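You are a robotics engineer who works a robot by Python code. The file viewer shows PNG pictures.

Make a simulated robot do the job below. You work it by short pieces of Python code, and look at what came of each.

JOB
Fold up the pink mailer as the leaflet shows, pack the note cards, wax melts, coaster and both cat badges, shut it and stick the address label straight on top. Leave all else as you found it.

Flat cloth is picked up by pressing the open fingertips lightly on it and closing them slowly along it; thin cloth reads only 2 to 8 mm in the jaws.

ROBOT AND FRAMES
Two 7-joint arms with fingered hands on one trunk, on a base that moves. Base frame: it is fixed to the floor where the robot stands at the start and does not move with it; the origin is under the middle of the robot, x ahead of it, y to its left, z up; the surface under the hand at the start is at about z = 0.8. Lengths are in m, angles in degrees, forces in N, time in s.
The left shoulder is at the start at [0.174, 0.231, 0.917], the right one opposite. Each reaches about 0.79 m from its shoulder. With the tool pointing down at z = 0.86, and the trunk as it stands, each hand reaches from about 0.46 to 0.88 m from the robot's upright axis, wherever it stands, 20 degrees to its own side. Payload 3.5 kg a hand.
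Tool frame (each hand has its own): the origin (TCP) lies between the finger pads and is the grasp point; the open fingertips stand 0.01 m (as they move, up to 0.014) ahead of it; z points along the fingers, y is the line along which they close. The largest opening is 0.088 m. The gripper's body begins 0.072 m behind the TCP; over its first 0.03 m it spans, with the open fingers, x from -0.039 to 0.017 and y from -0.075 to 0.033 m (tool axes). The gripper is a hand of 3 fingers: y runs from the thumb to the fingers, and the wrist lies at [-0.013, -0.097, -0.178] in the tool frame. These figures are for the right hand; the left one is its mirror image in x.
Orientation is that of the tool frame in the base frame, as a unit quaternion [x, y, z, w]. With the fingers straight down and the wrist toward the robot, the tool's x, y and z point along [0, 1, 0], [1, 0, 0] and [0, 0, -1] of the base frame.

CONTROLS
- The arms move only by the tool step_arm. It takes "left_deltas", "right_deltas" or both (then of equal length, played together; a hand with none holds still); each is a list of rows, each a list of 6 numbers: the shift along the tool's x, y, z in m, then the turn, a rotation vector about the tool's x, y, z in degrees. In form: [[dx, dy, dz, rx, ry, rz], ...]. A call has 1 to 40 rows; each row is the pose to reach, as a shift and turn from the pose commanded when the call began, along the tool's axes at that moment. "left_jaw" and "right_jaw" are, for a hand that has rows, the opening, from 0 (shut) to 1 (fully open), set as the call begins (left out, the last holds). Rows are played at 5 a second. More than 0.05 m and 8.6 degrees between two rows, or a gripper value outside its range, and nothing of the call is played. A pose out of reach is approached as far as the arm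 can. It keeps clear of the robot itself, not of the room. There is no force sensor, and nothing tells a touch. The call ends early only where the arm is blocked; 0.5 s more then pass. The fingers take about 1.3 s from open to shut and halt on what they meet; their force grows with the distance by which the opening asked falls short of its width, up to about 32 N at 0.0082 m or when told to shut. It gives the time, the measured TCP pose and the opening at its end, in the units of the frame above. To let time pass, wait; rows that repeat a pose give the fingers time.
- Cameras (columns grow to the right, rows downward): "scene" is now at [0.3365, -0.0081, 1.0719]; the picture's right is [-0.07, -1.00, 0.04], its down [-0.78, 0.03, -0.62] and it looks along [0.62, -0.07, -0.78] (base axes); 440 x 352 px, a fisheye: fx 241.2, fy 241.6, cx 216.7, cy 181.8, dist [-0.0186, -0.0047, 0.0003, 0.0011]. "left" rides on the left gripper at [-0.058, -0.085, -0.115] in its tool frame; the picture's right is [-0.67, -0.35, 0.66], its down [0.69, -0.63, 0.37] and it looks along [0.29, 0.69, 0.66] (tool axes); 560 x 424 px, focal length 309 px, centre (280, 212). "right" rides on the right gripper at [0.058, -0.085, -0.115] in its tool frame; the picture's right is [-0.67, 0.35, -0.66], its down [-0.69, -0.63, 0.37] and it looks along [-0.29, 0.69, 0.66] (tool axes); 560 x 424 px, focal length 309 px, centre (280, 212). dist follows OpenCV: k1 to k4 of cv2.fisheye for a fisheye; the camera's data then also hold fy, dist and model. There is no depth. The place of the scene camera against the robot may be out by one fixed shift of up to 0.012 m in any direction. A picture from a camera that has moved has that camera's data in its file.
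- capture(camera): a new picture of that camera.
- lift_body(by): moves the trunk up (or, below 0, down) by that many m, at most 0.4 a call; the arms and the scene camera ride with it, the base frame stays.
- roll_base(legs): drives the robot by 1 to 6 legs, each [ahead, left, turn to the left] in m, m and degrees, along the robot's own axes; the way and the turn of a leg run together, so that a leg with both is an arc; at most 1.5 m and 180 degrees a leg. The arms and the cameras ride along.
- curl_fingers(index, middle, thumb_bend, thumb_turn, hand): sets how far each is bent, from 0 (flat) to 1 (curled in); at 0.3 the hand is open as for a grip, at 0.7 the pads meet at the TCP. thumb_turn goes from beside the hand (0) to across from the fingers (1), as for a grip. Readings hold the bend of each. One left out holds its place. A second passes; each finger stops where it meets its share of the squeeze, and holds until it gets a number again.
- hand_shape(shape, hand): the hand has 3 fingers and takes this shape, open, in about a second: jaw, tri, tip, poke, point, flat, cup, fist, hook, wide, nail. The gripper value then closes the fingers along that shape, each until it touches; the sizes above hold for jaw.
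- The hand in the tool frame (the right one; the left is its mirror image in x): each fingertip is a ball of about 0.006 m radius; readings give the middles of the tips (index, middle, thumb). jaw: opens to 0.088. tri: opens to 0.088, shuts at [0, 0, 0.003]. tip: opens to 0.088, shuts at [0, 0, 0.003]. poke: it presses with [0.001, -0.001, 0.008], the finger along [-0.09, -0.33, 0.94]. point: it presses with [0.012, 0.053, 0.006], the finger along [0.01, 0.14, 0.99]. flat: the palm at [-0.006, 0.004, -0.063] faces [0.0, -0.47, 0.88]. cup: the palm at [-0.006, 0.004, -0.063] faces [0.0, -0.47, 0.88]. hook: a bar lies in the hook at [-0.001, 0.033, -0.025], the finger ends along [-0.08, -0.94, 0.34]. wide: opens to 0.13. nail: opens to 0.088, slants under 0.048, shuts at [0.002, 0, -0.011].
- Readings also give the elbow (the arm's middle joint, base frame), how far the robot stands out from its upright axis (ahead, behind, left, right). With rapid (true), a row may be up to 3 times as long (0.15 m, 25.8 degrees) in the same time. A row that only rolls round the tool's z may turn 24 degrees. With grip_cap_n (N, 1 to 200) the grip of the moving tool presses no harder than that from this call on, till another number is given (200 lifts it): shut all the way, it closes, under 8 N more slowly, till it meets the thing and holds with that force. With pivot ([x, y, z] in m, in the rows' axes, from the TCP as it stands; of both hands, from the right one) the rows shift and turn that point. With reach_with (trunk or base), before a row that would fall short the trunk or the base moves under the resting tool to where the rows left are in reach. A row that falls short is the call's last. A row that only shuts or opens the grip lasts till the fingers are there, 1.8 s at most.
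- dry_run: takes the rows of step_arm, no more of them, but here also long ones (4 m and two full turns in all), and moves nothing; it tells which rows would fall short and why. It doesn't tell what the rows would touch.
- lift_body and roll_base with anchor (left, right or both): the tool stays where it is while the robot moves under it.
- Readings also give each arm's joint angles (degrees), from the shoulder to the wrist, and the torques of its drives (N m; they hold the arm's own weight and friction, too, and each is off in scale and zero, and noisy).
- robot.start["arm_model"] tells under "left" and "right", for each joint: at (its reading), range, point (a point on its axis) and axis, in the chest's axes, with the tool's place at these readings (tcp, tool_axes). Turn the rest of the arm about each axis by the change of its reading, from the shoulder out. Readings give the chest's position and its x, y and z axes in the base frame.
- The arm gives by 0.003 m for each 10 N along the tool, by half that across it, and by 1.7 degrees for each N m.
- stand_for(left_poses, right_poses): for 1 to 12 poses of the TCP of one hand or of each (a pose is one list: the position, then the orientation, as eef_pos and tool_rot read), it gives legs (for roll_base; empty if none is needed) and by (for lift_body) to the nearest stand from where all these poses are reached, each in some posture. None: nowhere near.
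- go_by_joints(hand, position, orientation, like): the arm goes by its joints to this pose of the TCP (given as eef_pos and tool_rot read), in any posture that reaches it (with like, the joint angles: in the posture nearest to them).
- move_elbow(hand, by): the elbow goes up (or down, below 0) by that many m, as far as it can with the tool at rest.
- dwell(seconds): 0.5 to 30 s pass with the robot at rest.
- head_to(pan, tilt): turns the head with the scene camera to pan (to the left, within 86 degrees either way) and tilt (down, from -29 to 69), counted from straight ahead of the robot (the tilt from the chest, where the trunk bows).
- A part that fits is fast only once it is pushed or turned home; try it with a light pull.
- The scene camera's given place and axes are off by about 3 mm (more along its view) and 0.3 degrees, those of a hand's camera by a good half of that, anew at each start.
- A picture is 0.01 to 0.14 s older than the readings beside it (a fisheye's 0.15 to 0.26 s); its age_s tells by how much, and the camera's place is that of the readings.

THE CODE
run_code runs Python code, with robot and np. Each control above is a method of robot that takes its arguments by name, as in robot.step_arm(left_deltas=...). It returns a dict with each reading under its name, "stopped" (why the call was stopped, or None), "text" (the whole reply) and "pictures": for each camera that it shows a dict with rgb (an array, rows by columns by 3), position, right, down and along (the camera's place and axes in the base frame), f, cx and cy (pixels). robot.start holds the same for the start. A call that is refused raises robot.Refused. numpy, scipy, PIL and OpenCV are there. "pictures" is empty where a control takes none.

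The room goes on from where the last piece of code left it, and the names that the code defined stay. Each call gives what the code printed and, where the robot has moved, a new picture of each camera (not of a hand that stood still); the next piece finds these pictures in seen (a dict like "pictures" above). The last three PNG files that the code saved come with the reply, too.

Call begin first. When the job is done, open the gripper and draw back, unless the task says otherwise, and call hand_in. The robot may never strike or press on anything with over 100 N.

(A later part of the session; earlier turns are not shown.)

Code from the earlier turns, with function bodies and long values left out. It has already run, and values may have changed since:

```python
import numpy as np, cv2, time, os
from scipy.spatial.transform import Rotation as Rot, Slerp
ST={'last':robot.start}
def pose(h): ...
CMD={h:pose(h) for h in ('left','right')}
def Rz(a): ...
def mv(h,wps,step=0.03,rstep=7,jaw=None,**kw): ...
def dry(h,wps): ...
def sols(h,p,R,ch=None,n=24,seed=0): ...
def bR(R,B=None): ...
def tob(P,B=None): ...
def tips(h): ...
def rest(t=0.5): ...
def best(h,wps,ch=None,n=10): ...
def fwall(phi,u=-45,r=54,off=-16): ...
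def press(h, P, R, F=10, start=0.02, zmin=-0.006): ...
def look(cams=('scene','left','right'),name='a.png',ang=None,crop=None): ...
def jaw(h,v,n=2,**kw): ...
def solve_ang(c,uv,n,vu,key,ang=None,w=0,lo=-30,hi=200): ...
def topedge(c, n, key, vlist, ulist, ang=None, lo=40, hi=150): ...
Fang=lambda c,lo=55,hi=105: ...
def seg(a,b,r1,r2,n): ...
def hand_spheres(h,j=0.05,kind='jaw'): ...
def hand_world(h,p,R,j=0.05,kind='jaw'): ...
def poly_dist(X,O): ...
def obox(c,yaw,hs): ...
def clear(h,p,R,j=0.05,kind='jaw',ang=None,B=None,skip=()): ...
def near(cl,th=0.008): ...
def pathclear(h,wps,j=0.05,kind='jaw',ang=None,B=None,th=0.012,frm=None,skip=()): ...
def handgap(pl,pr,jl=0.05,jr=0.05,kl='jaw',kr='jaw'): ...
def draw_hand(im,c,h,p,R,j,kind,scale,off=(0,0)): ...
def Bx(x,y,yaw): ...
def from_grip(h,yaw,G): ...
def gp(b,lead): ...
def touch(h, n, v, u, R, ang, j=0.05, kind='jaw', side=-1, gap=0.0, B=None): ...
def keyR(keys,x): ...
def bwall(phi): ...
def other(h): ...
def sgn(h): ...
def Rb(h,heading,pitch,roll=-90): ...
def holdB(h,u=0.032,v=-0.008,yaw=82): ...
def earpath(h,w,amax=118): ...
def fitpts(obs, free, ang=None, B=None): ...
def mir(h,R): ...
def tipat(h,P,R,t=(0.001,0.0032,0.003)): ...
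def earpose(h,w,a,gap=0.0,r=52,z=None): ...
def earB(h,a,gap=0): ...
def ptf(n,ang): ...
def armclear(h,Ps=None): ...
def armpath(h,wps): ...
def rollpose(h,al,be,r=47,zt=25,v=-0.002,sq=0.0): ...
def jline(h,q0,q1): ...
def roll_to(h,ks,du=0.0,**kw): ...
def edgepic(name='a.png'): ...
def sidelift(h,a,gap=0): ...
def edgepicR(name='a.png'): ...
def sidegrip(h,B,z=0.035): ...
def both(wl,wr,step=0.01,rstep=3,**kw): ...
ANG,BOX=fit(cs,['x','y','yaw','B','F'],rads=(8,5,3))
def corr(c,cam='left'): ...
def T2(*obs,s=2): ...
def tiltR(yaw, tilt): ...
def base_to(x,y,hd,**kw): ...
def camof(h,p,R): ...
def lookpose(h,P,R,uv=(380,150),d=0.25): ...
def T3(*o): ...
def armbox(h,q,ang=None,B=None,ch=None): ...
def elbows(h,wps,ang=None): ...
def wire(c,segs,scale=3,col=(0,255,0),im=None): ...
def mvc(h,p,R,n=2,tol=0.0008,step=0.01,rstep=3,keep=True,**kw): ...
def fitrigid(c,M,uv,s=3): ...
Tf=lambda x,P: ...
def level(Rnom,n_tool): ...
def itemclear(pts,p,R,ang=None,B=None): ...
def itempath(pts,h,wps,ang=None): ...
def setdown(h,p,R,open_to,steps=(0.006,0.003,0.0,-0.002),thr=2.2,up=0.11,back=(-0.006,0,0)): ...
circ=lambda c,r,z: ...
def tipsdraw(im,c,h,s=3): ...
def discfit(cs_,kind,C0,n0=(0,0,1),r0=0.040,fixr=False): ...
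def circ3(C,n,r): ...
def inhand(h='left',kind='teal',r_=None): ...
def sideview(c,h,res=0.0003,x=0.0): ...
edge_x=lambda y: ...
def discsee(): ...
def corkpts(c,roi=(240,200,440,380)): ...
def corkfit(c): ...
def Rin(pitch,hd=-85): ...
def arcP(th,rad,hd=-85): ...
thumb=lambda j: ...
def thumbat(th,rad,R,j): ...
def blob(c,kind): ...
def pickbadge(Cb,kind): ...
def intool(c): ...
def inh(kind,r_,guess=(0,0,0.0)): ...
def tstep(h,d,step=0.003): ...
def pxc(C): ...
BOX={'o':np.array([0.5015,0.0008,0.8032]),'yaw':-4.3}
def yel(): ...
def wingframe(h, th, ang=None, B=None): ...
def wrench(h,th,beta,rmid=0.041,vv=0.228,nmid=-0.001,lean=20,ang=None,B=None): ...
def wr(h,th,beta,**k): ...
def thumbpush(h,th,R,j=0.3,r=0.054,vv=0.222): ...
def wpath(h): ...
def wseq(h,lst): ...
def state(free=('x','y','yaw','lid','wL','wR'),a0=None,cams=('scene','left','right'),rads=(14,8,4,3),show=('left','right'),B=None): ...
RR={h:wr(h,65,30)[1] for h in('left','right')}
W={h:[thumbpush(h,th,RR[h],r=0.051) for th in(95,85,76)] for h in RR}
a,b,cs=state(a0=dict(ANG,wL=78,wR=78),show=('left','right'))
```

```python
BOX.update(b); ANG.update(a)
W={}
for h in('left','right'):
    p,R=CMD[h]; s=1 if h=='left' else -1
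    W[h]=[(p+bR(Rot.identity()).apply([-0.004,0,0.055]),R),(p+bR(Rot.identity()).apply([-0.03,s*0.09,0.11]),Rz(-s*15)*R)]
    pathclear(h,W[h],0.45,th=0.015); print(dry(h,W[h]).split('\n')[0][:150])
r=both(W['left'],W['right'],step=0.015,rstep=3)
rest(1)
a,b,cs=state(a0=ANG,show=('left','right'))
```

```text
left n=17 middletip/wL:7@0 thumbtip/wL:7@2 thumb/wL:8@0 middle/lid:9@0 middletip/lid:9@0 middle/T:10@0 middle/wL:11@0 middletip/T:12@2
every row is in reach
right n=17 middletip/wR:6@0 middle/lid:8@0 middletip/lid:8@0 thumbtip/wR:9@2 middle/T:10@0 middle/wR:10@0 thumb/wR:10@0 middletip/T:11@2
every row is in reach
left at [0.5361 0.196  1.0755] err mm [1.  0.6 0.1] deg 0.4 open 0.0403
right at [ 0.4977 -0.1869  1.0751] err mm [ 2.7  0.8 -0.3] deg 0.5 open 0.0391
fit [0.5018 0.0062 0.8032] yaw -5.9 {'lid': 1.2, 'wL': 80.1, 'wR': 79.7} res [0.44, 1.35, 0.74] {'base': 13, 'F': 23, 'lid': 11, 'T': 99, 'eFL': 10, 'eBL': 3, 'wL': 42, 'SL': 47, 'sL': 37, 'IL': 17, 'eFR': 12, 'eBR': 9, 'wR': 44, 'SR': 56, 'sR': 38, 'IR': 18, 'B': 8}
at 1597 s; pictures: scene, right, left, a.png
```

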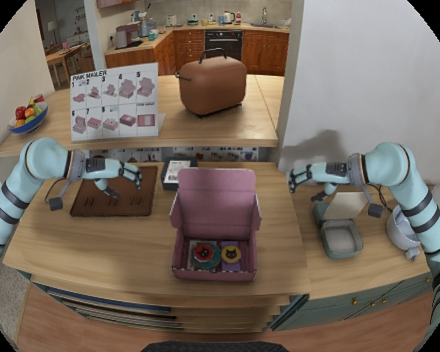

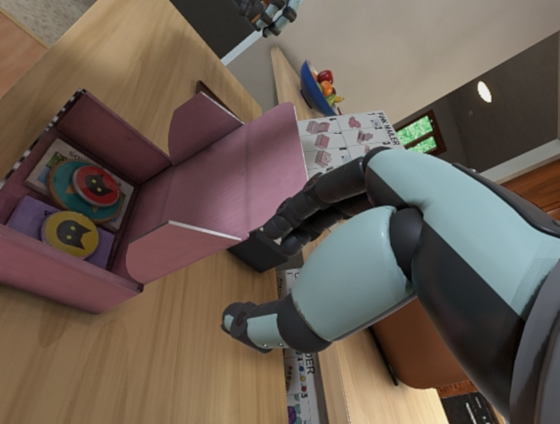

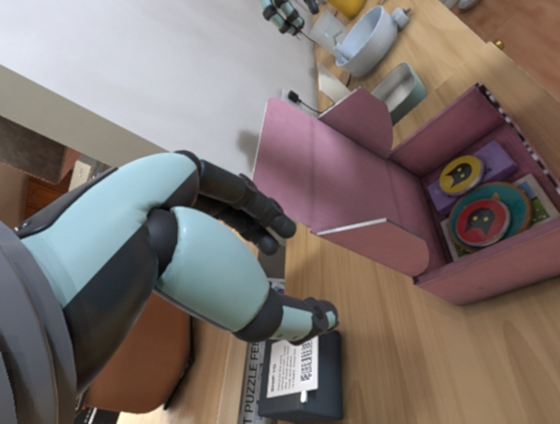

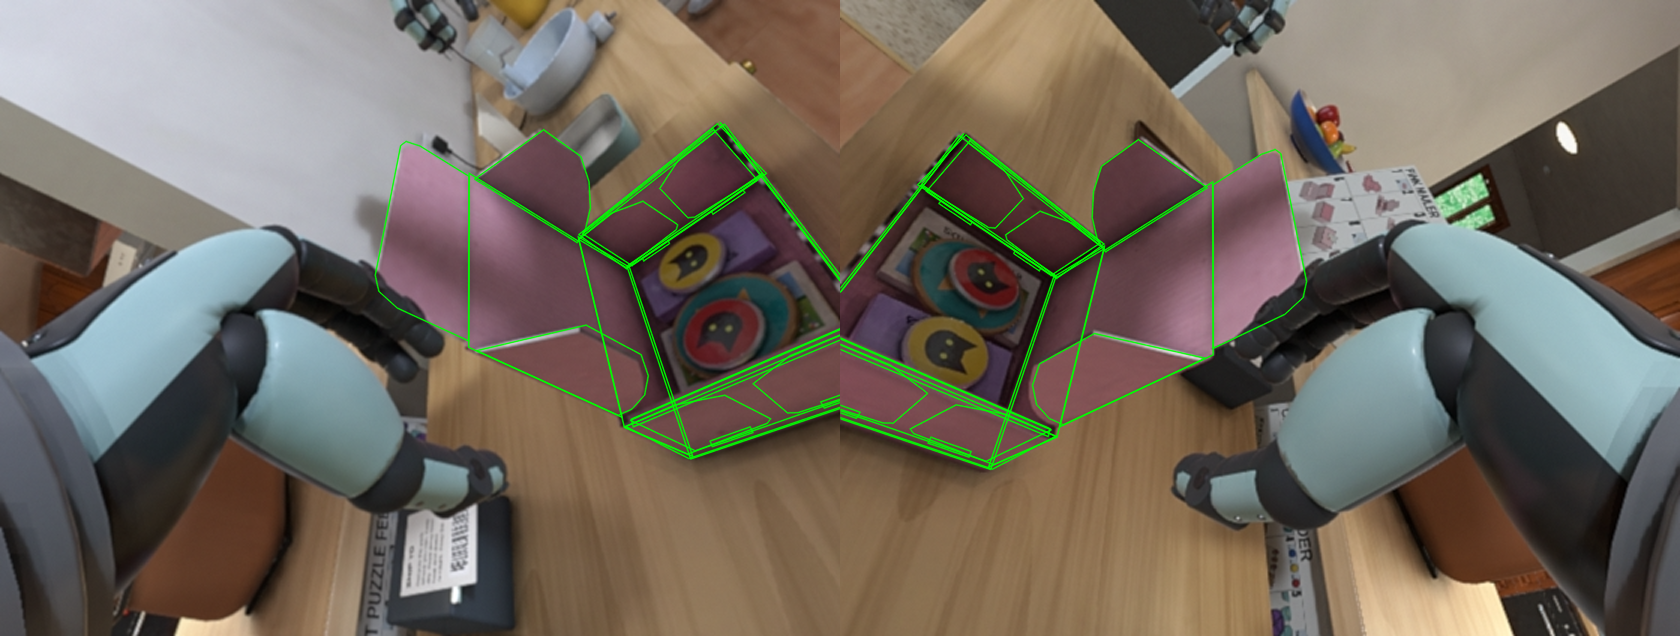

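```python
BOX.update(b); ANG.update(a)
print({k:v for k,v in ST['last'].items() if k.startswith('chest') or k.startswith('robot') or k.startswith('trunk')})
Vb=bR(Rot.identity())
def Rzy(z,y):
    z=np.array(z,float); z/=np.linalg.norm(z); y=np.array(y,float); y=y-z*(y@z); y/=np.linalg.norm(y)
    return bR(Rot.from_matrix(np.c_[np.cross(y,z),y,z]))
for pit in(10,18):
  for hd in(0,):
    R=Rzy([np.cos(np.radians(pit)),0,np.sin(np.radians(pit))],[0,-1,0])
    p=touch('left','lid',257,0,R,ANG,j=0.7,side=1)
    print(pit,np.round(p,3),'cam',np.round(tob(p+R.apply([-0.058,-0.085,-0.115])),3))
    for q,mg,el in sols('left',p,R,None,n=20)[:4]: print('   ',np.round(q),round(mg),np.round(el,2))
    for th in(0,90,103):
        c=clear('left',p,R,0.7,'jaw',dict(ANG,T=th)); print('   ',th,' '.join('%s/%s:%.0f'%(k[0],k[1],v*1000) for k,v in sorted(c.items(),key=lambda kv:kv[1]) if v<0.025))
```

```text
{'trunk travel left (down, up)': [-0.319, 0.136], 'robot x, y, heading': [0.0659, 0.0324, -4.0], 'chest position': [0.0541, 0.0336, 1.2436], 'chest axes': [[0.9962, -0.069, -0.0525], [0.0691, 0.9976, 0.0], [0.0524, -0.0036, 0.9986]]}
10 [ 0.57  -0.001  0.99 ] cam [-0.034  0.085  0.11 ]
    [ 36.  32. -66.  99. -64. -38.  30.] 45 [0.3  0.38 1.03]
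    [ 14.  13. -36.  98. -52.  -3. -26.] 36 [0.2  0.31 0.95]
    [ 14.  12. -35.  98. -24.  -2. -55.] 35 [0.19 0.31 0.95]
    [ 13.  12. -34.  98.   2.  -2. -82.] 35 [0.19 0.31 0.95]
    0 indextip/lid:-0 thumbtip/lid:2 middletip/lid:3 middletip/T:7 camera/sL:11 camera/IL:11 index/lid:12 camera/SL:13 thumbtip/T:14 camera/eFL:15 middle/lid:15 indextip/T:18 middle/T:19 thumb/lid:19 camera/F:24
    90 indextip/lid:-0 thumbtip/lid:2 middletip/T:3 middletip/lid:3 middle/T:6 camera/sL:11 camera/IL:11 thumbtip/T:12 index/lid:12 camera/SL:13 camera/eFL:15 thumb/T:15 middle/lid:15 indextip/T:17 index/T:19 thumb/lid:19 palm/T:20 camera/F:24
    103 middle/T:-3 indextip/lid:-0 middletip/T:0 thumbtip/lid:2 middletip/lid:3 thumb/T:6 thumbtip/T:9 camera/sL:11 camera/IL:11 palm/T:12 index/lid:12 camera/SL:13 index/T:14 indextip/T:14 camera/eFL:15 middle/lid:15 thumb/lid:19 camera/F:24
18 [ 0.57  -0.001  0.99 ] cam [-0.023  0.085  0.096]
    [ 32.  29. -63.  94. -86. -37.  42.] 50 [0.28 0.36 1.01]
    [  16.   14.  -39.   93.   29.   13. -118.] 37 [0.2  0.32 0.96]
    [ 13.  11. -35.  93.   2.  11. -94.] 34 [0.19 0.3  0.95]
    [ 10.   5. -28.  92. -44.  14. -55.] 28 [0.17 0.27 0.95]
    0 camera/sL:-3 camera/IL:-3 indextip/lid:-0 camera/SL:1 camera/eFL:2 thumbtip/lid:3 middletip/lid:5 middletip/T:9 index/lid:12 thumbtip/T:14 middle/lid:17 indextip/T:17 thumb/lid:19 middle/T:21
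    90 camera/sL:-3 camera/IL:-3 indextip/lid:-0 camera/SL:1 camera/eFL:2 thumbtip/lid:3 middletip/T:3 middletip/lid:5 middle/T:7 index/lid:12 thumbtip/T:12 indextip/T:16 middle/lid:17 thumb/T:17 thumb/lid:19 index/T:20
    103 camera/sL:-3 camera/IL:-3 middletip/T:-0 indextip/lid:-0 camera/SL:1 middle/T:1 camera/eFL:2 thumbtip/lid:3 middletip/lid:5 thumbtip/T:9 thumb/T:11 index/lid:12 indextip/T:14 index/T:15 middle/lid:17 palm/T:17 thumb/lid:19
at 1597 s; pictures: none, as the robot has not moved
```

```python
def Rprop(pit,roll,hd=0):
    p_=np.radians(pit); R=Rzy(Rz(hd).apply([np.cos(p_),0,np.sin(p_)]),Rz(hd).apply([0,-1,0]))
    return R*Rz(roll)
res=[]
for pit in(6,12,18,24):
 for roll in(-10,0,10,15,20,30):
  for j in(0.3,0.5):
   for vv in(256,252,248):
    R=Rprop(pit,roll); p=touch('left','lid',vv,0,R,ANG,j=j,side=1)
    c=clear('left',p,R,j,'jaw',dict(ANG,T=105))
    mT=min(v for k,v in c.items() if k[1]=='T'); mo=min(v for k,v in c.items() if k[1] not in('T','lid'))
    res.append((round(min(mT,mo*0.4)*1000,1),pit,roll,j,vv,round(mT*1000),round(mo*1000),round(c[('thumbtip','lid')]*1000),round(c[('indextip','lid')]*1000),round(c[('middletip','lid')]*1000)))
for vv in(256,252,248):
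    for r_ in sorted([x for x in res if x[4]==vv],reverse=True)[:5]: print(r_)
```

```text
(np.float64(4.2), 18, 10, 0.5, 256, 4, 11, 6, 0, 5)
(np.float64(4.1), 18, 15, 0.3, 256, 4, 19, 6, 0, 5)
(np.float64(3.5), 18, 10, 0.3, 256, 4, 11, 5, 0, 5)
(np.float64(3.4), 24, 15, 0.3, 256, 4, 9, 8, 0, 6)
(np.float64(2.3), 18, 20, 0.3, 256, 2, 28, 7, 0, 5)
(np.float64(6.2), 18, 20, 0.3, 252, 6, 24, 7, 0, 5)
(np.float64(6.2), 12, 10, 0.3, 252, 6, 18, 4, 0, 4)
(np.float64(6.1), 18, 15, 0.3, 252, 8, 15, 6, 0, 5)
(np.float64(5.7), 12, 10, 0.5, 252, 6, 18, 5, 0, 4)
(np.float64(5.4), 18, 15, 0.5, 252, 5, 15, 8, 0, 5)
(np.float64(8.1), 18, 20, 0.3, 248, 10, 20, 7, 0, 5)
(np.float64(8.0), 12, 15, 0.3, 248, 8, 23, 5, 0, 4)
(np.float64(7.2), 12, 15, 0.5, 248, 7, 23, 6, 0, 4)
(np.float64(6.8), 18, 20, 0.5, 248, 7, 20, 9, 0, 5)
(np.float64(6.4), 24, 30, 0.3, 248, 6, 27, 12, 0, 6)
at 1597 s; pictures: none, as the robot has not moved
```

```python
JP=0.4
for hd in(-10,-7,-4,0,4,7,10):
    R=Rprop(15,14,hd); p=touch('left','lid',253,0,R,ANG,j=JP,side=1); c=clear('left',p,R,JP,'jaw',dict(ANG,T=105))
    print(hd,' '.join('%s/%s:%.0f'%(k[0],k[1],v*1000) for k,v in sorted(c.items(),key=lambda kv:kv[1]) if v<0.025))
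RP=Rzy([0,0,-1],[0,1,0]); JR=0.45
def pushT(th,R=None,r=54,gap=0,ang=None): 
    R=RP if R is None else R
    return touch('right','T',277+r,0,R,dict(ang or ANG,T=th),j=JR,side=-1,gap=gap),R
for yw in(-8,-4,0,4,8):
    R=Rz(yw)*RP; p,_=pushT(0,R); c=clear('right',p,R,JR,'jaw',ANG); print(yw,' '.join('%s/%s:%.0f'%(k[0],k[1],v*1000) for k,v in sorted(c.items(),key=lambda kv:kv[1]) if v<0.012))
print(best('right',[pushT(t) for t in(0,30,60,90,105)]))
print(ST['last']['right_joint angles'],ST['last']['left_joint angles'])
```

```text
-10 thumbtip/lid:0 indextip/lid:2 middletip/lid:7 thumb/T:7 thumbtip/T:8 middletip/T:9 middle/T:11 index/lid:14 thumb/lid:16 middle/lid:18 camera/wL:20 palm/T:21 indextip/T:22 camera/SL:22 camera/sL:22 index/T:24 camera/IL:25
-7 indextip/lid:-0 thumbtip/lid:1 middletip/lid:5 thumb/T:7 thumbtip/T:8 middletip/T:9 middle/T:11 index/lid:11 middle/lid:16 thumb/lid:17 palm/T:20 camera/SL:21 camera/sL:21 indextip/T:23 camera/IL:23 camera/wL:23 index/T:25 camera/eFL:25
-4 indextip/lid:-0 thumbtip/lid:3 middletip/lid:4 thumb/T:6 thumbtip/T:7 middletip/T:9 index/lid:11 middle/T:11 middle/lid:15 thumb/lid:19 palm/T:20 camera/sL:20 camera/SL:20 camera/IL:21 indextip/T:23 camera/eFL:23 index/T:25
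0 indextip/lid:0 middletip/lid:4 thumb/T:5 thumbtip/lid:6 thumbtip/T:6 middletip/T:9 index/lid:10 middle/T:11 middle/lid:15 palm/T:20 camera/sL:20 camera/SL:20 camera/IL:20 thumb/lid:23 indextip/T:23 camera/eFL:23 index/T:25
4 indextip/lid:0 middletip/lid:4 thumb/T:5 thumbtip/T:6 middletip/T:9 thumbtip/lid:9 index/lid:10 middle/T:11 middle/lid:14 palm/T:19 camera/sL:20 camera/IL:20 camera/SL:22 indextip/T:22 camera/eFL:24 index/T:25
7 indextip/lid:0 middletip/lid:4 thumb/T:4 thumbtip/T:5 middletip/T:9 index/lid:9 middle/T:11 thumbtip/lid:11 middle/lid:13 palm/T:19 camera/sL:22 camera/IL:22 indextip/T:22 camera/SL:24 camera/F:24 index/T:25
10 indextip/lid:-0 middletip/lid:4 thumb/T:4 thumbtip/T:5 index/lid:9 middletip/T:9 middle/T:11 middle/lid:12 thumbtip/lid:14 palm/T:18 camera/F:22 indextip/T:22 camera/sL:24 camera/IL:24 index/T:25
-8 thumb/T:-1 thumbtip/T:0 index/T:3 indextip/T:3
-4 index/T:-1 thumb/T:-0 indextip/T:0 thumbtip/T:1
0 index/T:-1 indextip/T:0 thumb/T:4 thumbtip/T:5
4 index/T:-2 indextip/T:0 thumb/T:7 thumbtip/T:8
8 index/T:-2 indextip/T:0 thumb/T:11
[(np.float64(44.56750711359289), array([ 69.,  22., -36.,  68., 111., -99., -11.]), array([ 58.,  27., -41.,  89., 104., -92.,  -3.]), 92), (np.float64(43.64186886604989), array([ 95.,  36., -89.,  68., -66.,  61., 113.]), array([  96.,   41., -100.,   90.,  -63.,   39.,  128.]), 39), (np.float64(8.119581184949084), array([ 119.,   25., -138.,   68., -148.,  -51.,  -75.]), array([ 121.,   27., -139.,   89., -143.,  -31.,  -94.]), 31)]
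[28.8, 56.9, -12.9, 117.3, -114.0, 74.8, 129.7] [31.9, 59.5, -16.7, 113.3, -108.0, 72.3, 124.9]
at 1597 s; pictures: none, as the robot has not moved
```

```python
RPl=Rprop(15,14,-8); RP=Rz(-4)*Rzy([0,0,-1],[0,1,0])
def prop(gap=0): return touch('left','lid',253,0,RPl,ANG,j=JP,side=1,gap=gap),RPl
from scipy.spatial.transform import Slerp
def mid(R0,R1,t): return Rot.from_rotvec((R1*R0.inv()).as_rotvec()*t)*R0
p0,R0=CMD['left']
WL=[(np.array([0.47,0.20,1.09]),mid(R0,RPl,0.4)),(np.array([0.47,0.13,1.07]),mid(R0,RPl,0.85)),(prop(0.10)[0]+[0,0.01,0.03],RPl),prop(0.05)]
print(dry('left',WL+[prop()])); pathclear('left',WL+[prop()],JP,th=0.04); elbows('left',WL+[prop()])
p0,R0=CMD['right']
WR=[(p0+[0.03,0.02,0.07],mid(R0,RP,0.5)),(pushT(0,gap=0.02)[0]+[0,0,0.06],RP)]
print(dry('right',WR+[pushT(0,gap=0.01)]+[pushT(t) for t in(0,30,60,90,105)])); pathclear('right',WR,JR,th=0.04)
for t in(0,30,60,90,105): print(t,handgap(prop(),pushT(t),JP,JR))
```

```text
left hand would fall short: row 2 (row 2: joint 4 at its end (1 is at the shoulder); short by 0.054 m and 34.0 degrees; another posture of the arm reaches the last pose; with reach_with the robot looks for a place from which the rows are in reach)
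left fingertips at the last pose, as now bent (base frame): [[0.572, -0.024, 0.976], [0.567, -0.027, 0.99], [0.579, 0.026, 0.992]]
left n=48 thumbtip/lid:0@47 indextip/lid:0@47 middletip/lid:5@47 index/lid:12@47 thumbtip/T:12@47 thumb/lid:16@47 middletip/T:16@47 middle/lid:16@47 camera/SL:21@47 camera/sL:21@47 camera/wL:22@47 camera/IL:23@47 camera/F:25@42 camera/eFL:25@46 thumb/T:26@47 indextip/T:27@47 middle/T:28@47 index/T:36@47
left elbow zmin 0.939 end [0.19 0.3  0.95] margin 1 err 0.009 [  12.   10.  -29.   98. -108.   15.    6.] ('table', 116) ('F', 50)
every row is in reach
right fingertips at the last pose, as now bent (base frame): [[0.528, 0.03, 1.008], [0.542, 0.028, 1.008], [0.524, -0.021, 1.009]]
right n=27 
0 (58, 'thumbtip', 'indextip')
30 (56, 'thumbtip', 'middletip')
60 (45, 'thumbtip', 'middletip')
90 (22, 'thumb', 'middletip')
105 (11, 'thumb', 'middletip')
at 1597 s; pictures: scene
```

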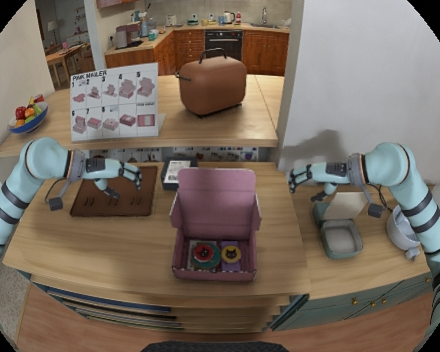

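```python
p0,R0=CMD['left']
for WL in ([(np.array([0.54,0.25,1.03]),mid(R0,RPl,0.45)),(np.array([0.54,0.23,1.01]),mid(R0,RPl,0.8)),(np.array([0.48,0.16,1.0]),RPl),(prop(0.085)[0]+[0,0.03,0.02],RPl),prop(0.05)],):
    print(dry('left',WL+[prop()])); pathclear('left',WL+[prop()],JP,th=0.04); elbows('left',WL+[prop()])
```

```text
every row is in reach
left fingertips at the last pose, as now bent (base frame): [[0.572, -0.024, 0.976], [0.567, -0.027, 0.99], [0.579, 0.026, 0.992]]
left n=55 thumbtip/lid:0@54 indextip/lid:0@54 middletip/lid:5@54 index/lid:12@54 thumbtip/T:12@54 thumb/lid:16@54 middletip/T:16@54 middle/lid:16@54 camera/SL:21@54 camera/sL:21@54 camera/wL:22@54 camera/IL:23@54 camera/F:25@49 camera/eFL:25@53 thumb/T:26@54 indextip/T:27@54 middle/T:28@54 index/T:36@54
left elbow zmin 0.994 end [0.26 0.37 0.99] margin 21 err 0.000 [ 25.  27. -50.  98. -70. -11.   0.] ('table', 123) ('F', 50)
at 1597 s; pictures: scene
```

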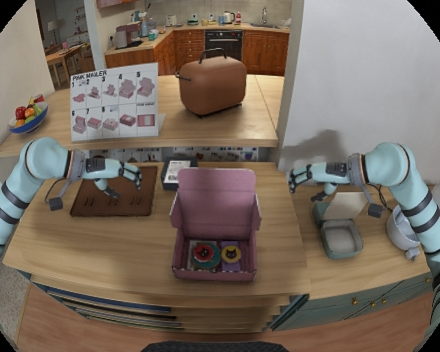

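```python
r=mv('left',WL[:3],step=0.02,rstep=5,jaw=JP)
if not r['bad']: r=mv('left',WL[3:]+[prop(0.02)],step=0.012,rstep=3)
if not r['bad']: r=mv('right',WR,step=0.02,rstep=5,jaw=JR)
rest()
print(ST['last']['left_joint angles'],ST['last']['right_joint angles'])
a,b,cs=state(free=('x','y','yaw','lid'),a0=ANG,show=('left','right'),rads=(8,4,3))
```

```text
left at [0.4807 0.1598 1.0014] err mm [ 0.7 -0.2  1.4] deg 0.4 open 0.0322
left at [0.5519 0.0013 0.9882] err mm [0.9 0.2 1.2] deg 0.4 open 0.0322
right at [ 0.6184 -0.0069  1.1201] err mm [ 2.3 -1.3 -1.5] deg 0.3 open 0.0391
[9.2, 12.1, -31.3, 102.9, -119.1, 13.8, 16.7] [80.0, 27.6, -45.6, 64.3, -115.3, 93.1, 115.4]
fit [0.5066 0.0044 0.8032] yaw -6.0 {'lid': 3.0} res [0.54, 1.01, 0.61] {'base': 3, 'F': 13, 'lid': 8, 'T': 68, 'eFL': 3, 'eBL': 2, 'wL': 43, 'SL': 17, 'sL': 16, 'eFR': 11, 'eBR': 3, 'wR': 35, 'SR': 38, 'sR': 18, 'IR': 2}
at 1611 s; pictures: scene, right, left, a.png
```

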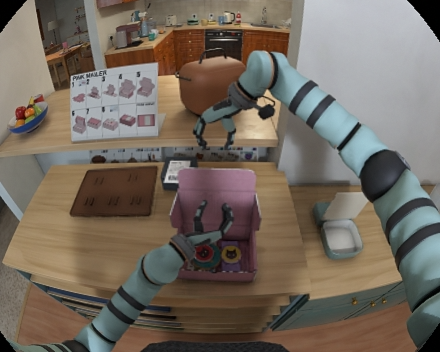

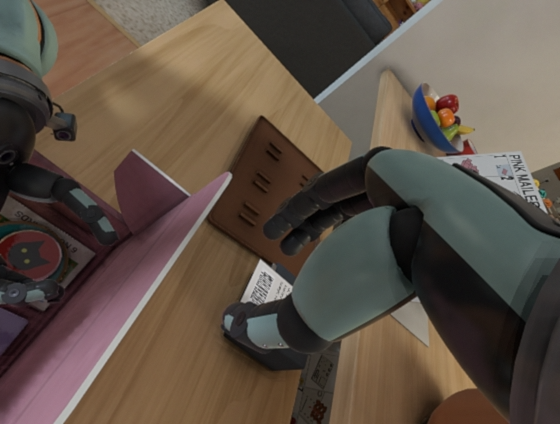

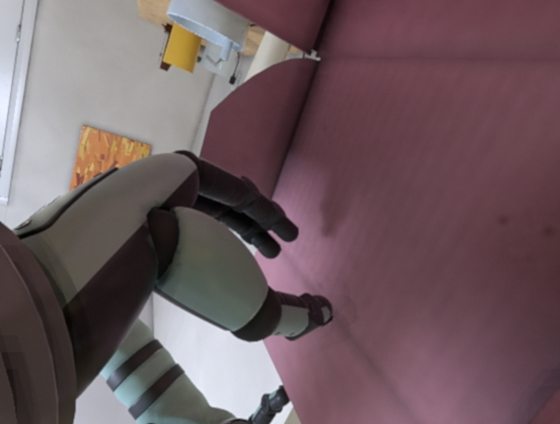

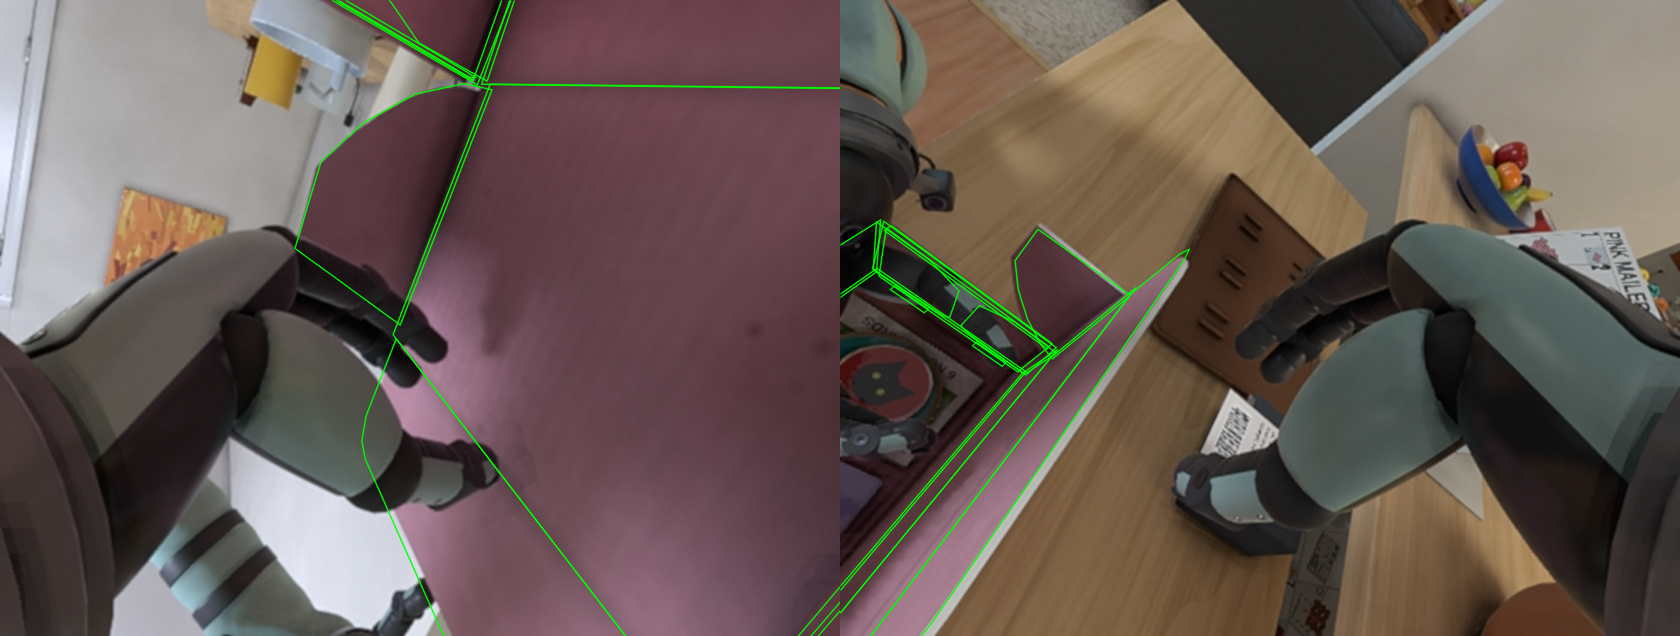

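```python
mvc('left',*prop(0.0),n=1,keep=False)
r=mv('right',[(pushT(0,gap=0.012)[0]+[0,0,0.03],RP),pushT(0,gap=0.012)],step=0.012)
r=mv('right',[pushT(t) for t in(0,10,20,30,45)],step=0.004)
rest()
for h in('left','right'): print(h,np.round([tob(t)*1000 for t in tips(h)],1))
a,b,cs=state(free=('x','y','yaw','lid','T'),a0=dict(ANG,T=38),show=('scene','right'))
```

```text
left at [ 0.5709 -0.0021  0.9847] err [ 0.1 -1.2 -1.2] off [ 0.7 -1.5 -0.4] deg 0.4
right at [ 0.6096 -0.0037  1.0628] err mm [1.4 1.  0.7] deg 0.3 open 0.0391
right at [0.5588 0.0008 1.0582] err mm [3.1 0.1 0.8] deg 0.3 open 0.0396
left [[ 73.  -22.7 172.2]
 [ 69.1 -25.9 186.1]
 [ 75.6  21.8 186.1]]
right [[ 54.3  26.6 252.8]
 [ 68.4  26.  253.3]
 [ 55.2 -25.5 253.2]]
fit [0.5383 0.0031 0.8032] yaw -8.0 {'lid': 17.8, 'T': 23.1} res [0.42, 0.67, 0.29] {'F': 3, 'lid': 9, 'T': 33, 'wL': 34, 'SL': 3, 'sL': 4, 'eFR': 4, 'wR': 29, 'SR': 19, 'sR': 15}
at 1621 s; pictures: scene, right, left, a.png
```

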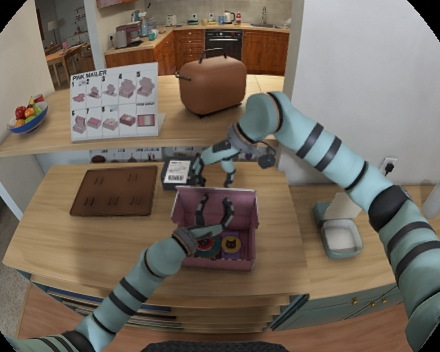

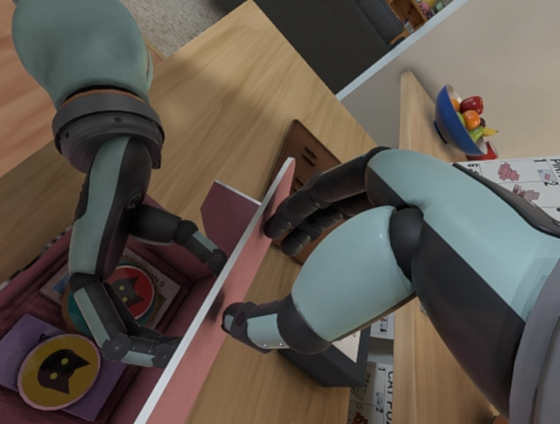

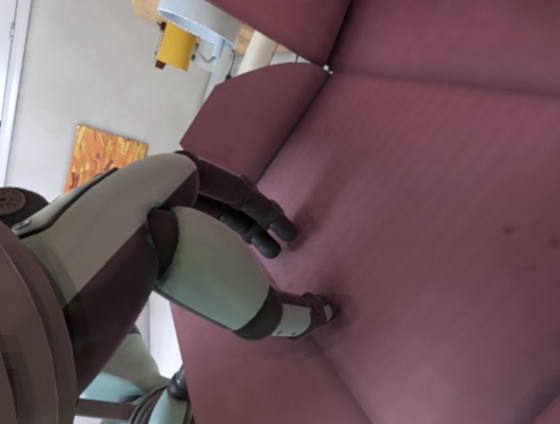

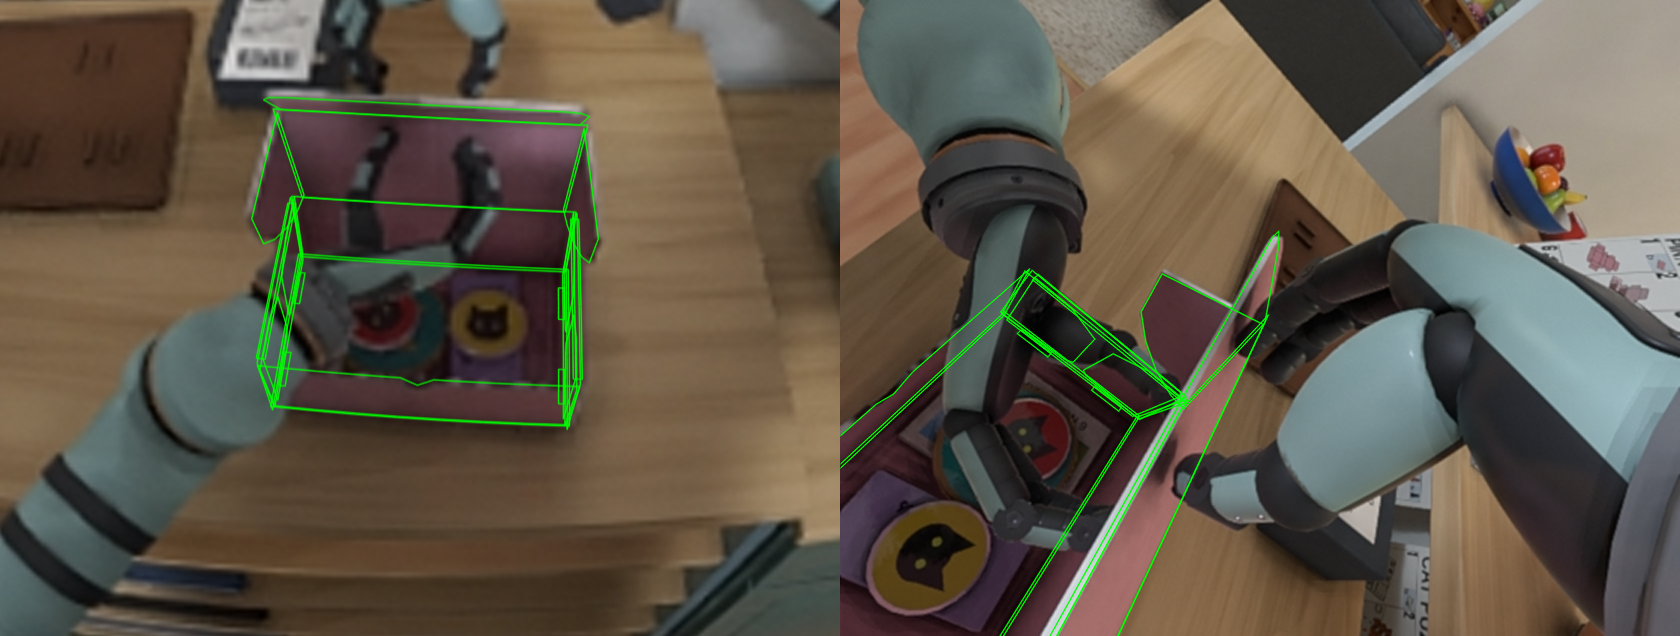

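```python
a,b,cs=state(free=('x','y','yaw','lid','T'),a0=a,B=b,rads=(8,4,3),show=('left','right'))
BOX.update(b); ANG.update(a)
def cl(h,j,ang=None,th=0.02,pz=None,kind='jaw'):
    c=clear(h,*(pz or pose(h)),j,kind,ang or ANG); print(h,' '.join('%s/%s:%.0f'%(k[0],k[1],v*1000) for k,v in sorted(c.items(),key=lambda kv:kv[1]) if v<th))
def inpanel(P,n,ang=None,B=None):
    Rn,t=ptf(n,ang or ANG); return np.round(((tob(P,B)-t)@Rn)*1000,1)
for T_ in(ANG['T'],60,80,90,100): print(round(T_),end=' '); cl('left',JP,dict(ANG,T=T_))
cl('right',JR)
print([inpanel(t,'lid') for t in tips('left')]); print([inpanel(t,'T') for t in tips('right')])
```

```text
fit [0.5384 0.0031 0.8032] yaw -7.9 {'lid': 17.9, 'T': 23.2} res [0.5, 0.44, 0.39] {'F': 4, 'lid': 9, 'T': 34, 'wL': 34, 'SL': 3, 'sL': 4, 'eFR': 2, 'eBR': 2, 'wR': 26, 'SR': 18, 'sR': 15, 'IR': 2}
23 left thumbtip/lid:2 indextip/lid:5 middletip/lid:6 thumbtip/T:9 middletip/T:12 index/lid:18 middle/lid:18 thumb/lid:20
60 left thumbtip/lid:2 indextip/lid:5 middletip/lid:6 thumbtip/T:9 middletip/T:12 thumb/T:17 index/lid:18 middle/lid:18 middle/T:20 thumb/lid:20
80 left thumbtip/lid:2 indextip/lid:5 middletip/lid:6 thumbtip/T:7 middletip/T:9 thumb/T:9 middle/T:13 index/lid:18 middle/lid:18 thumb/lid:20
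90 left thumbtip/lid:2 thumb/T:3 thumbtip/T:5 indextip/lid:5 middletip/lid:6 middletip/T:7 middle/T:8 palm/T:15 index/lid:18 middle/lid:18 thumb/lid:20
100 left thumb/T:-8 middle/T:-3 thumbtip/T:2 thumbtip/lid:2 middletip/T:4 indextip/lid:5 middletip/lid:6 palm/T:13 index/T:13 index/lid:18 indextip/T:18 middle/lid:18 thumb/lid:20
right indextip/T:2 thumbtip/T:5 index/T:9 middletip/T:13 thumb/T:15
[array([248.8, -22. ,  10.7]), array([263.2, -25.4,  11. ]), array([262.1,  22.5,   6.4])]
[array([332.6,  26.6, -11.3]), array([324.5,  26.5, -22.9]), array([331.3, -25.4, -13.7])]
at 1621 s; pictures: a.png
```

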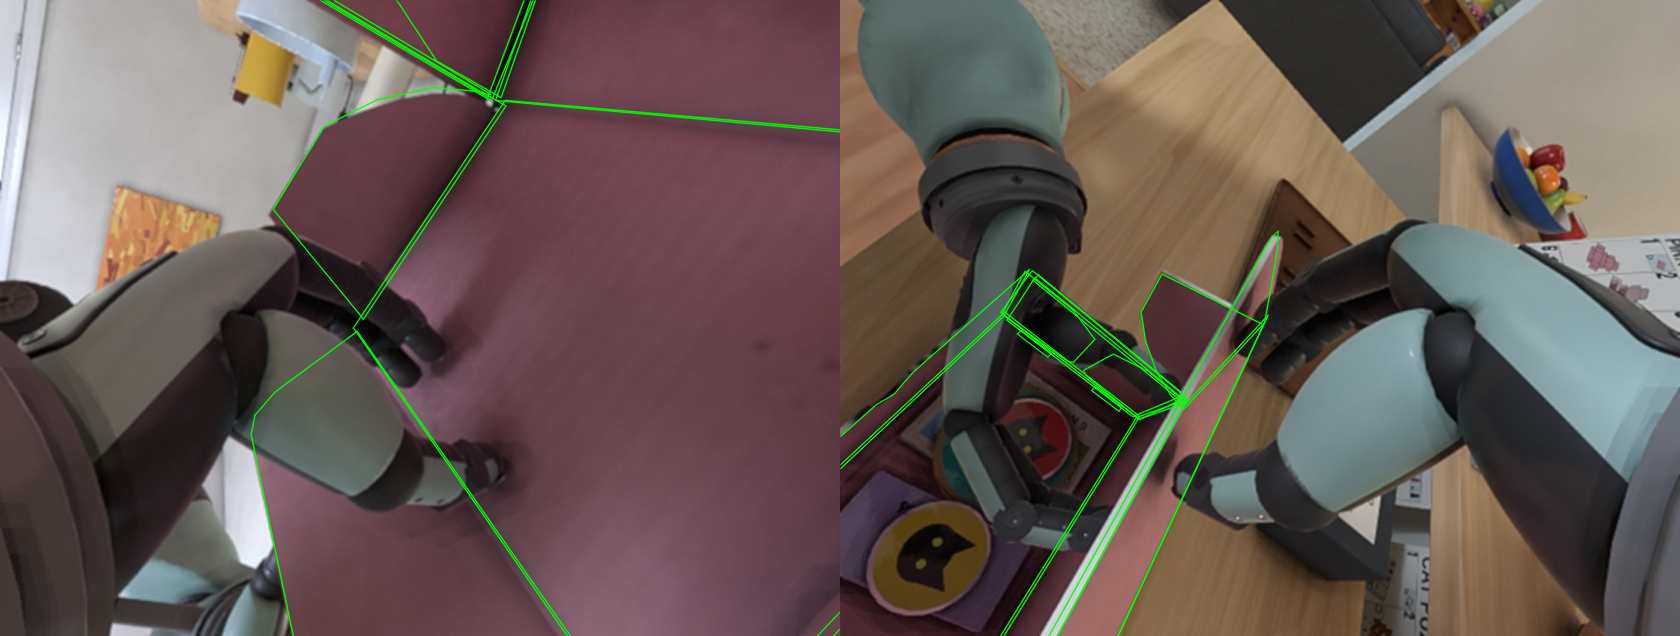

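```python
print(np.round(pushT(ANG['T'])[0]-pose('right')[0],4))
r=mv('right',[pushT(t,r=54) for t in(35,45,55,65,75,82)],step=0.004)
rest()
a,b,cs=state(free=('x','y','yaw','lid','T'),a0=dict(ANG,T=76),show=('left','right'))
print([inpanel(t,'lid',a,b) for t in tips('left')]); print([inpanel(t,'T',a,b) for t in tips('right')])
```

```text
[-0.0006 -0.0005 -0.0021]
right at [0.526  0.0059 1.0142] err mm [0.1 1.  2.5] deg 0.3 open 0.0403
fit [0.552  0.0008 0.8032] yaw -7.9 {'lid': 23.2, 'T': 72.6} res [0.44, 3.16, 0.26] {'lid': 28, 'T': 31, 'wL': 21, 'SL': 1, 'sL': 1, 'IL': 1, 'eFR': 5, 'wR': 25, 'SR': 23, 'sR': 13, 'IR': 1, 'base': 7, 'F': 6}
[array([253.7, -21.5,  14.1]), array([268.1, -24.9,  13.2]), array([268.8,  25.2,  10.4])]
[array([338.2,  26.2, -12.8]), array([323.2,  27.4, -12.5]), array([334.3, -24.7, -11.2])]
at 1626 s; pictures: scene, right, a.png
```

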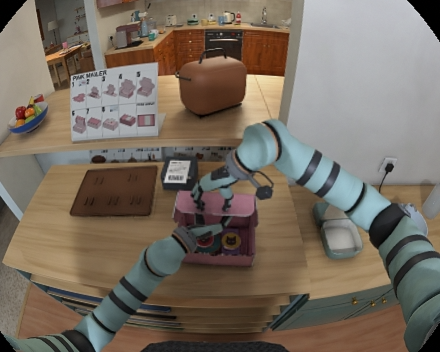

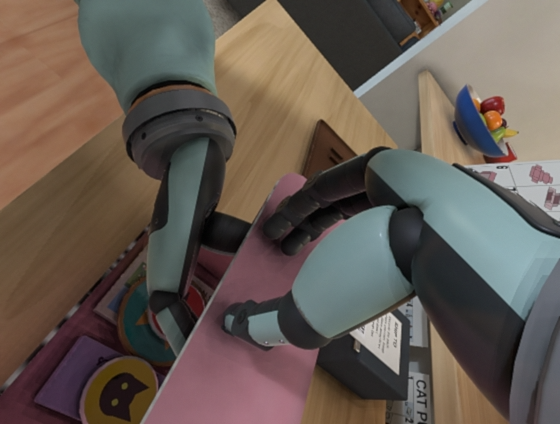

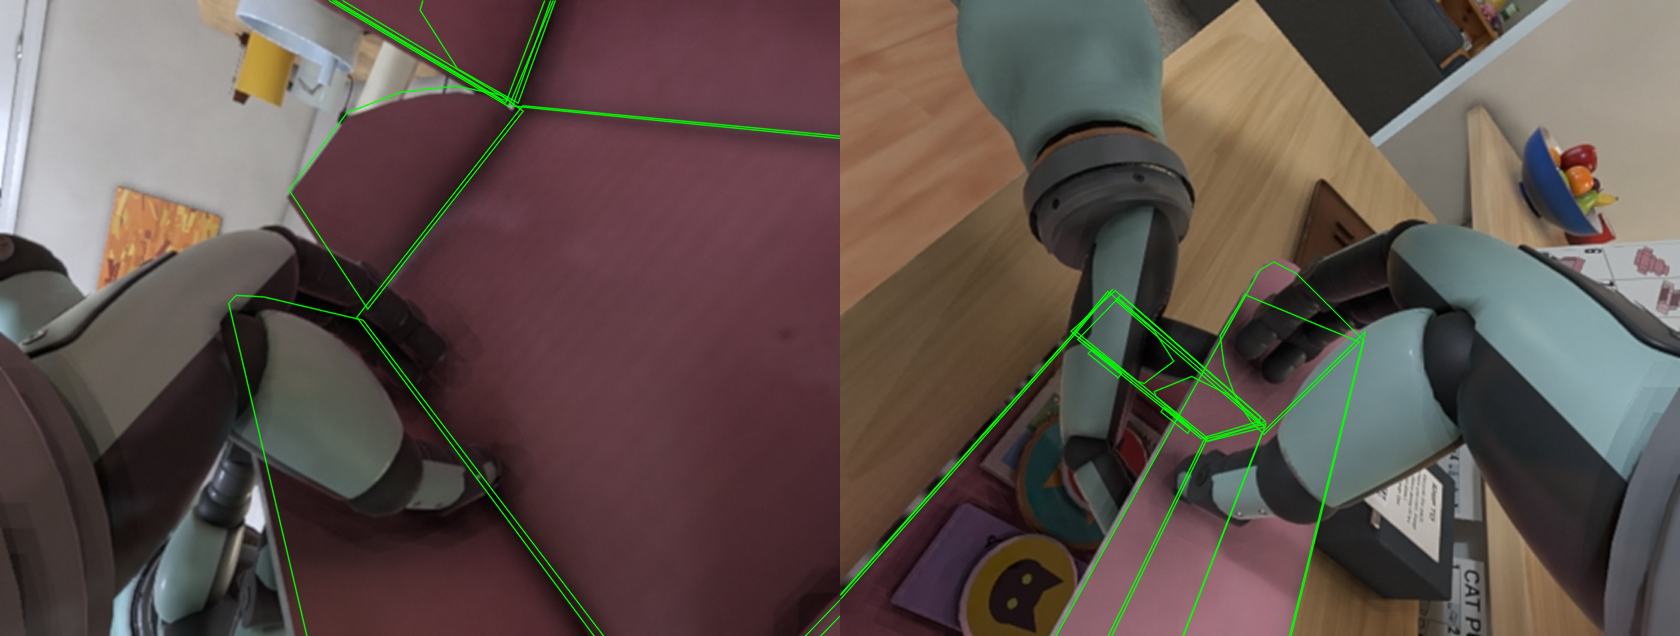

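```python
b['o'][0]-=0.003; a['lid']-=0.7
BOX.update(b); ANG.update(a)
RPl=CMD['left'][1]
seq=[(19,76,256),(15,81,254),(11,86,252),(8,92,250),(8,98,250)]
WL=[];WR=[]
for l,t,vv in seq:
    an=dict(ANG,lid=l,T=t)
    WL.append((touch('left','lid',vv,0,RPl,an,j=JP,side=1,gap=0.003),RPl)); WR.append(pushT(t,r=54,ang=an,gap=0.001))
    print(l,t,np.round(WL[-1][0],4),np.round(WR[-1][0],4),end=' '); cl('left',JP,an,0.016,WL[-1])
print(CMD['left'][0],CMD['right'][0])
print(dry('left',WL).split('\n')[0],dry('right',WR).split('\n')[0])
```

```text
19 76 [ 0.5796 -0.0034  0.9809] [0.5348 0.0028 1.0159] left thumbtip/lid:3 indextip/lid:6 middletip/lid:7 thumbtip/T:10 middletip/T:13 thumb/T:14 camera/SL:16 camera/sL:16
15 81 [ 0.5878 -0.0046  0.9818] [0.5437 0.0015 1.0172] left thumbtip/lid:3 indextip/lid:5 middletip/lid:7 thumbtip/T:12 middletip/T:14 thumb/T:15
11 86 [ 0.5959 -0.0057  0.9821] [0.5527 0.0003 1.0179] left thumbtip/lid:3 indextip/lid:4 middletip/lid:7 thumbtip/T:13 middletip/T:15 thumb/T:15
8 92 [ 0.6019 -0.0065  0.9814] [ 0.5592 -0.0006  1.0162] left thumbtip/lid:3 indextip/lid:4 middletip/lid:6 thumbtip/T:13 thumb/T:15 middletip/T:15 index/lid:15
8 98 [ 0.6019 -0.0065  0.9814] [ 0.5586 -0.0005  1.0113] left thumbtip/lid:3 indextip/lid:4 middletip/lid:6 thumb/T:11 thumbtip/T:12 middletip/T:14 index/lid:15 middle/T:16
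[ 0.5715 -0.0024  0.9855] [0.5259 0.0049 1.0117]
every row is in reach every row is in reach
at 1629 s; pictures: scene
```

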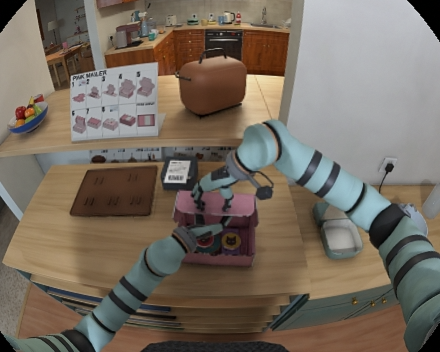

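```python
r=both(WL,WR,step=0.003,rstep=2)
rest()
a,b,cs=state(free=('x','y','yaw','lid','T'),a0=dict(ANG,lid=9,T=95),show=('left','right'))
print([inpanel(t,'lid',a,b) for t in tips('left')]); print([inpanel(t,'T',a,b) for t in tips('right')])
```

```text
left at [ 0.6014 -0.0056  0.9818] err mm [-0.5  0.9  0.4] deg 0.4 open 0.0351
right at [0.5595 0.0005 1.0134] err mm [0.9 1.  2.1] deg 0.4 open 0.0392
fit [0.5595 0.0007 0.8032] yaw -10.6 {'lid': 13.2, 'T': 79.9} res [0.4, 0.93, 0.25] {'base': 2, 'F': 10, 'lid': 32, 'T': 23, 'wL': 24, 'eFR': 5, 'eBR': 1, 'wR': 31, 'SR': 29, 'sR': 17, 'IR': 11}
[array([242.9, -20.2,   9.6]), array([257.2, -23.8,  10.9]), array([259.1,  25.4,   9.5])]
[array([336. ,  24.7,  -4. ]), array([321.2,  26.6,  -4.5]), array([329.4, -26. ,  -3.7])]
at 1637 s; pictures: scene, right, left, a.png
```

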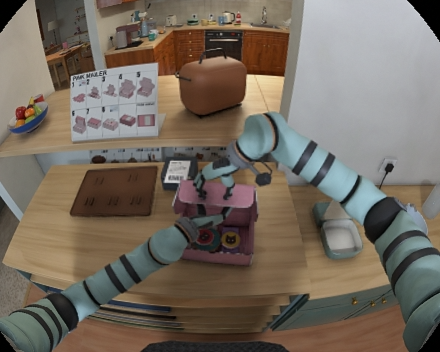

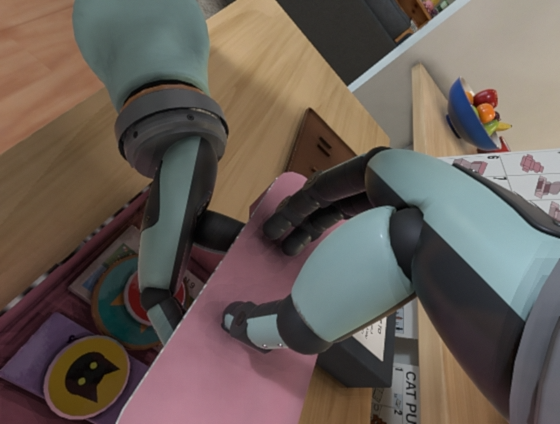

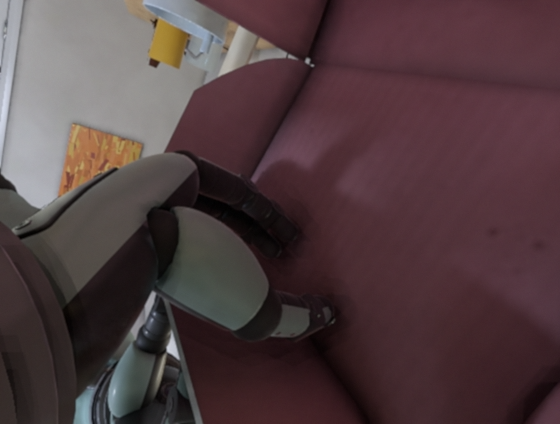

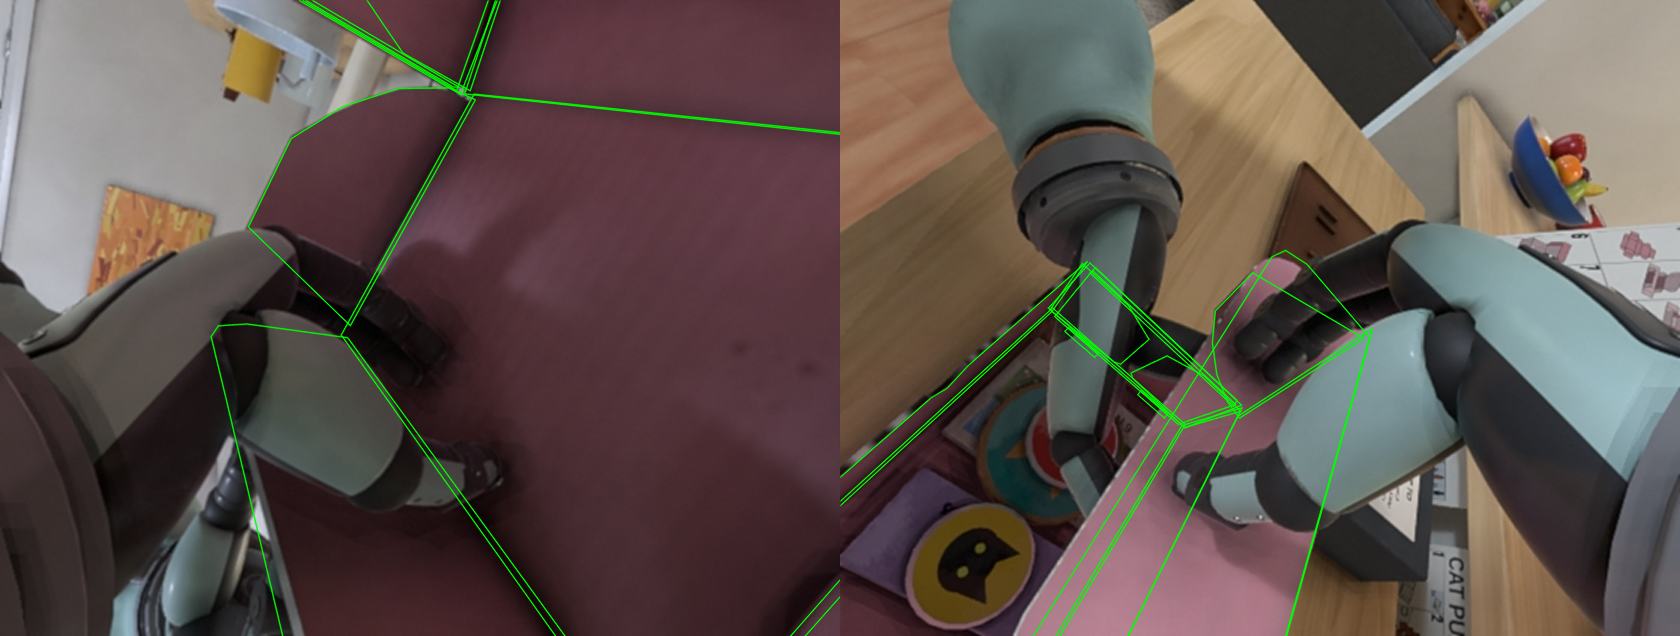

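```python
BOX.update(b); ANG.update(a); ANG['T']=88
print([inpanel(t,'T') for t in tips('right')])
p,R=CMD['right']
r=mv('right',(p+[0,0,-0.007],R),step=0.003)
rest(3)
a,b,cs=state(free=('x','y','yaw','lid','T'),a0=dict(ANG,T=95),show=('left','right'),rads=(8,4,3))
r=mv('right',[(p+[0.0,0,0.02],R),(p+[0.005,0,0.06],R)],step=0.005)
rest(1)
a,b,cs=state(free=('x','y','yaw','lid','T'),a0=dict(a,T=66,lid=9),B=b,show=('left','right'))
```

```text
[array([335.1,  24.7, -12.3]), array([320.3,  26.6, -10.7]), array([328.6, -26. , -11.1])]
right at [0.5602 0.0004 1.006 ] err mm [1.6 0.9 1.7] deg 0.5 open 0.0399
fit [0.5586 0.0008 0.8032] yaw -10.3 {'lid': 12.8, 'T': 81.7} res [0.39, 0.98, 0.21] {'base': 1, 'F': 7, 'lid': 27, 'T': 22, 'wL': 27, 'eFR': 6, 'wR': 31, 'SR': 28, 'sR': 17, 'IR': 12}
right at [ 0.5637 -0.0009  1.0716] err mm [ 0.1 -0.4  0.3] deg 0.4 open 0.0389
fit [0.5667 0.0006 0.8032] yaw -10.5 {'lid': 15.5, 'T': 67.6} res [0.58, 0.24, 0.51] {'base': 5, 'F': 6, 'lid': 47, 'T': 53, 'wL': 22, 'SL': 8, 'sL': 7, 'eFR': 7, 'eBR': 2, 'wR': 28, 'SR': 21, 'sR': 16, 'IR': 3}
at 1646 s; pictures: scene, right, a.png
```

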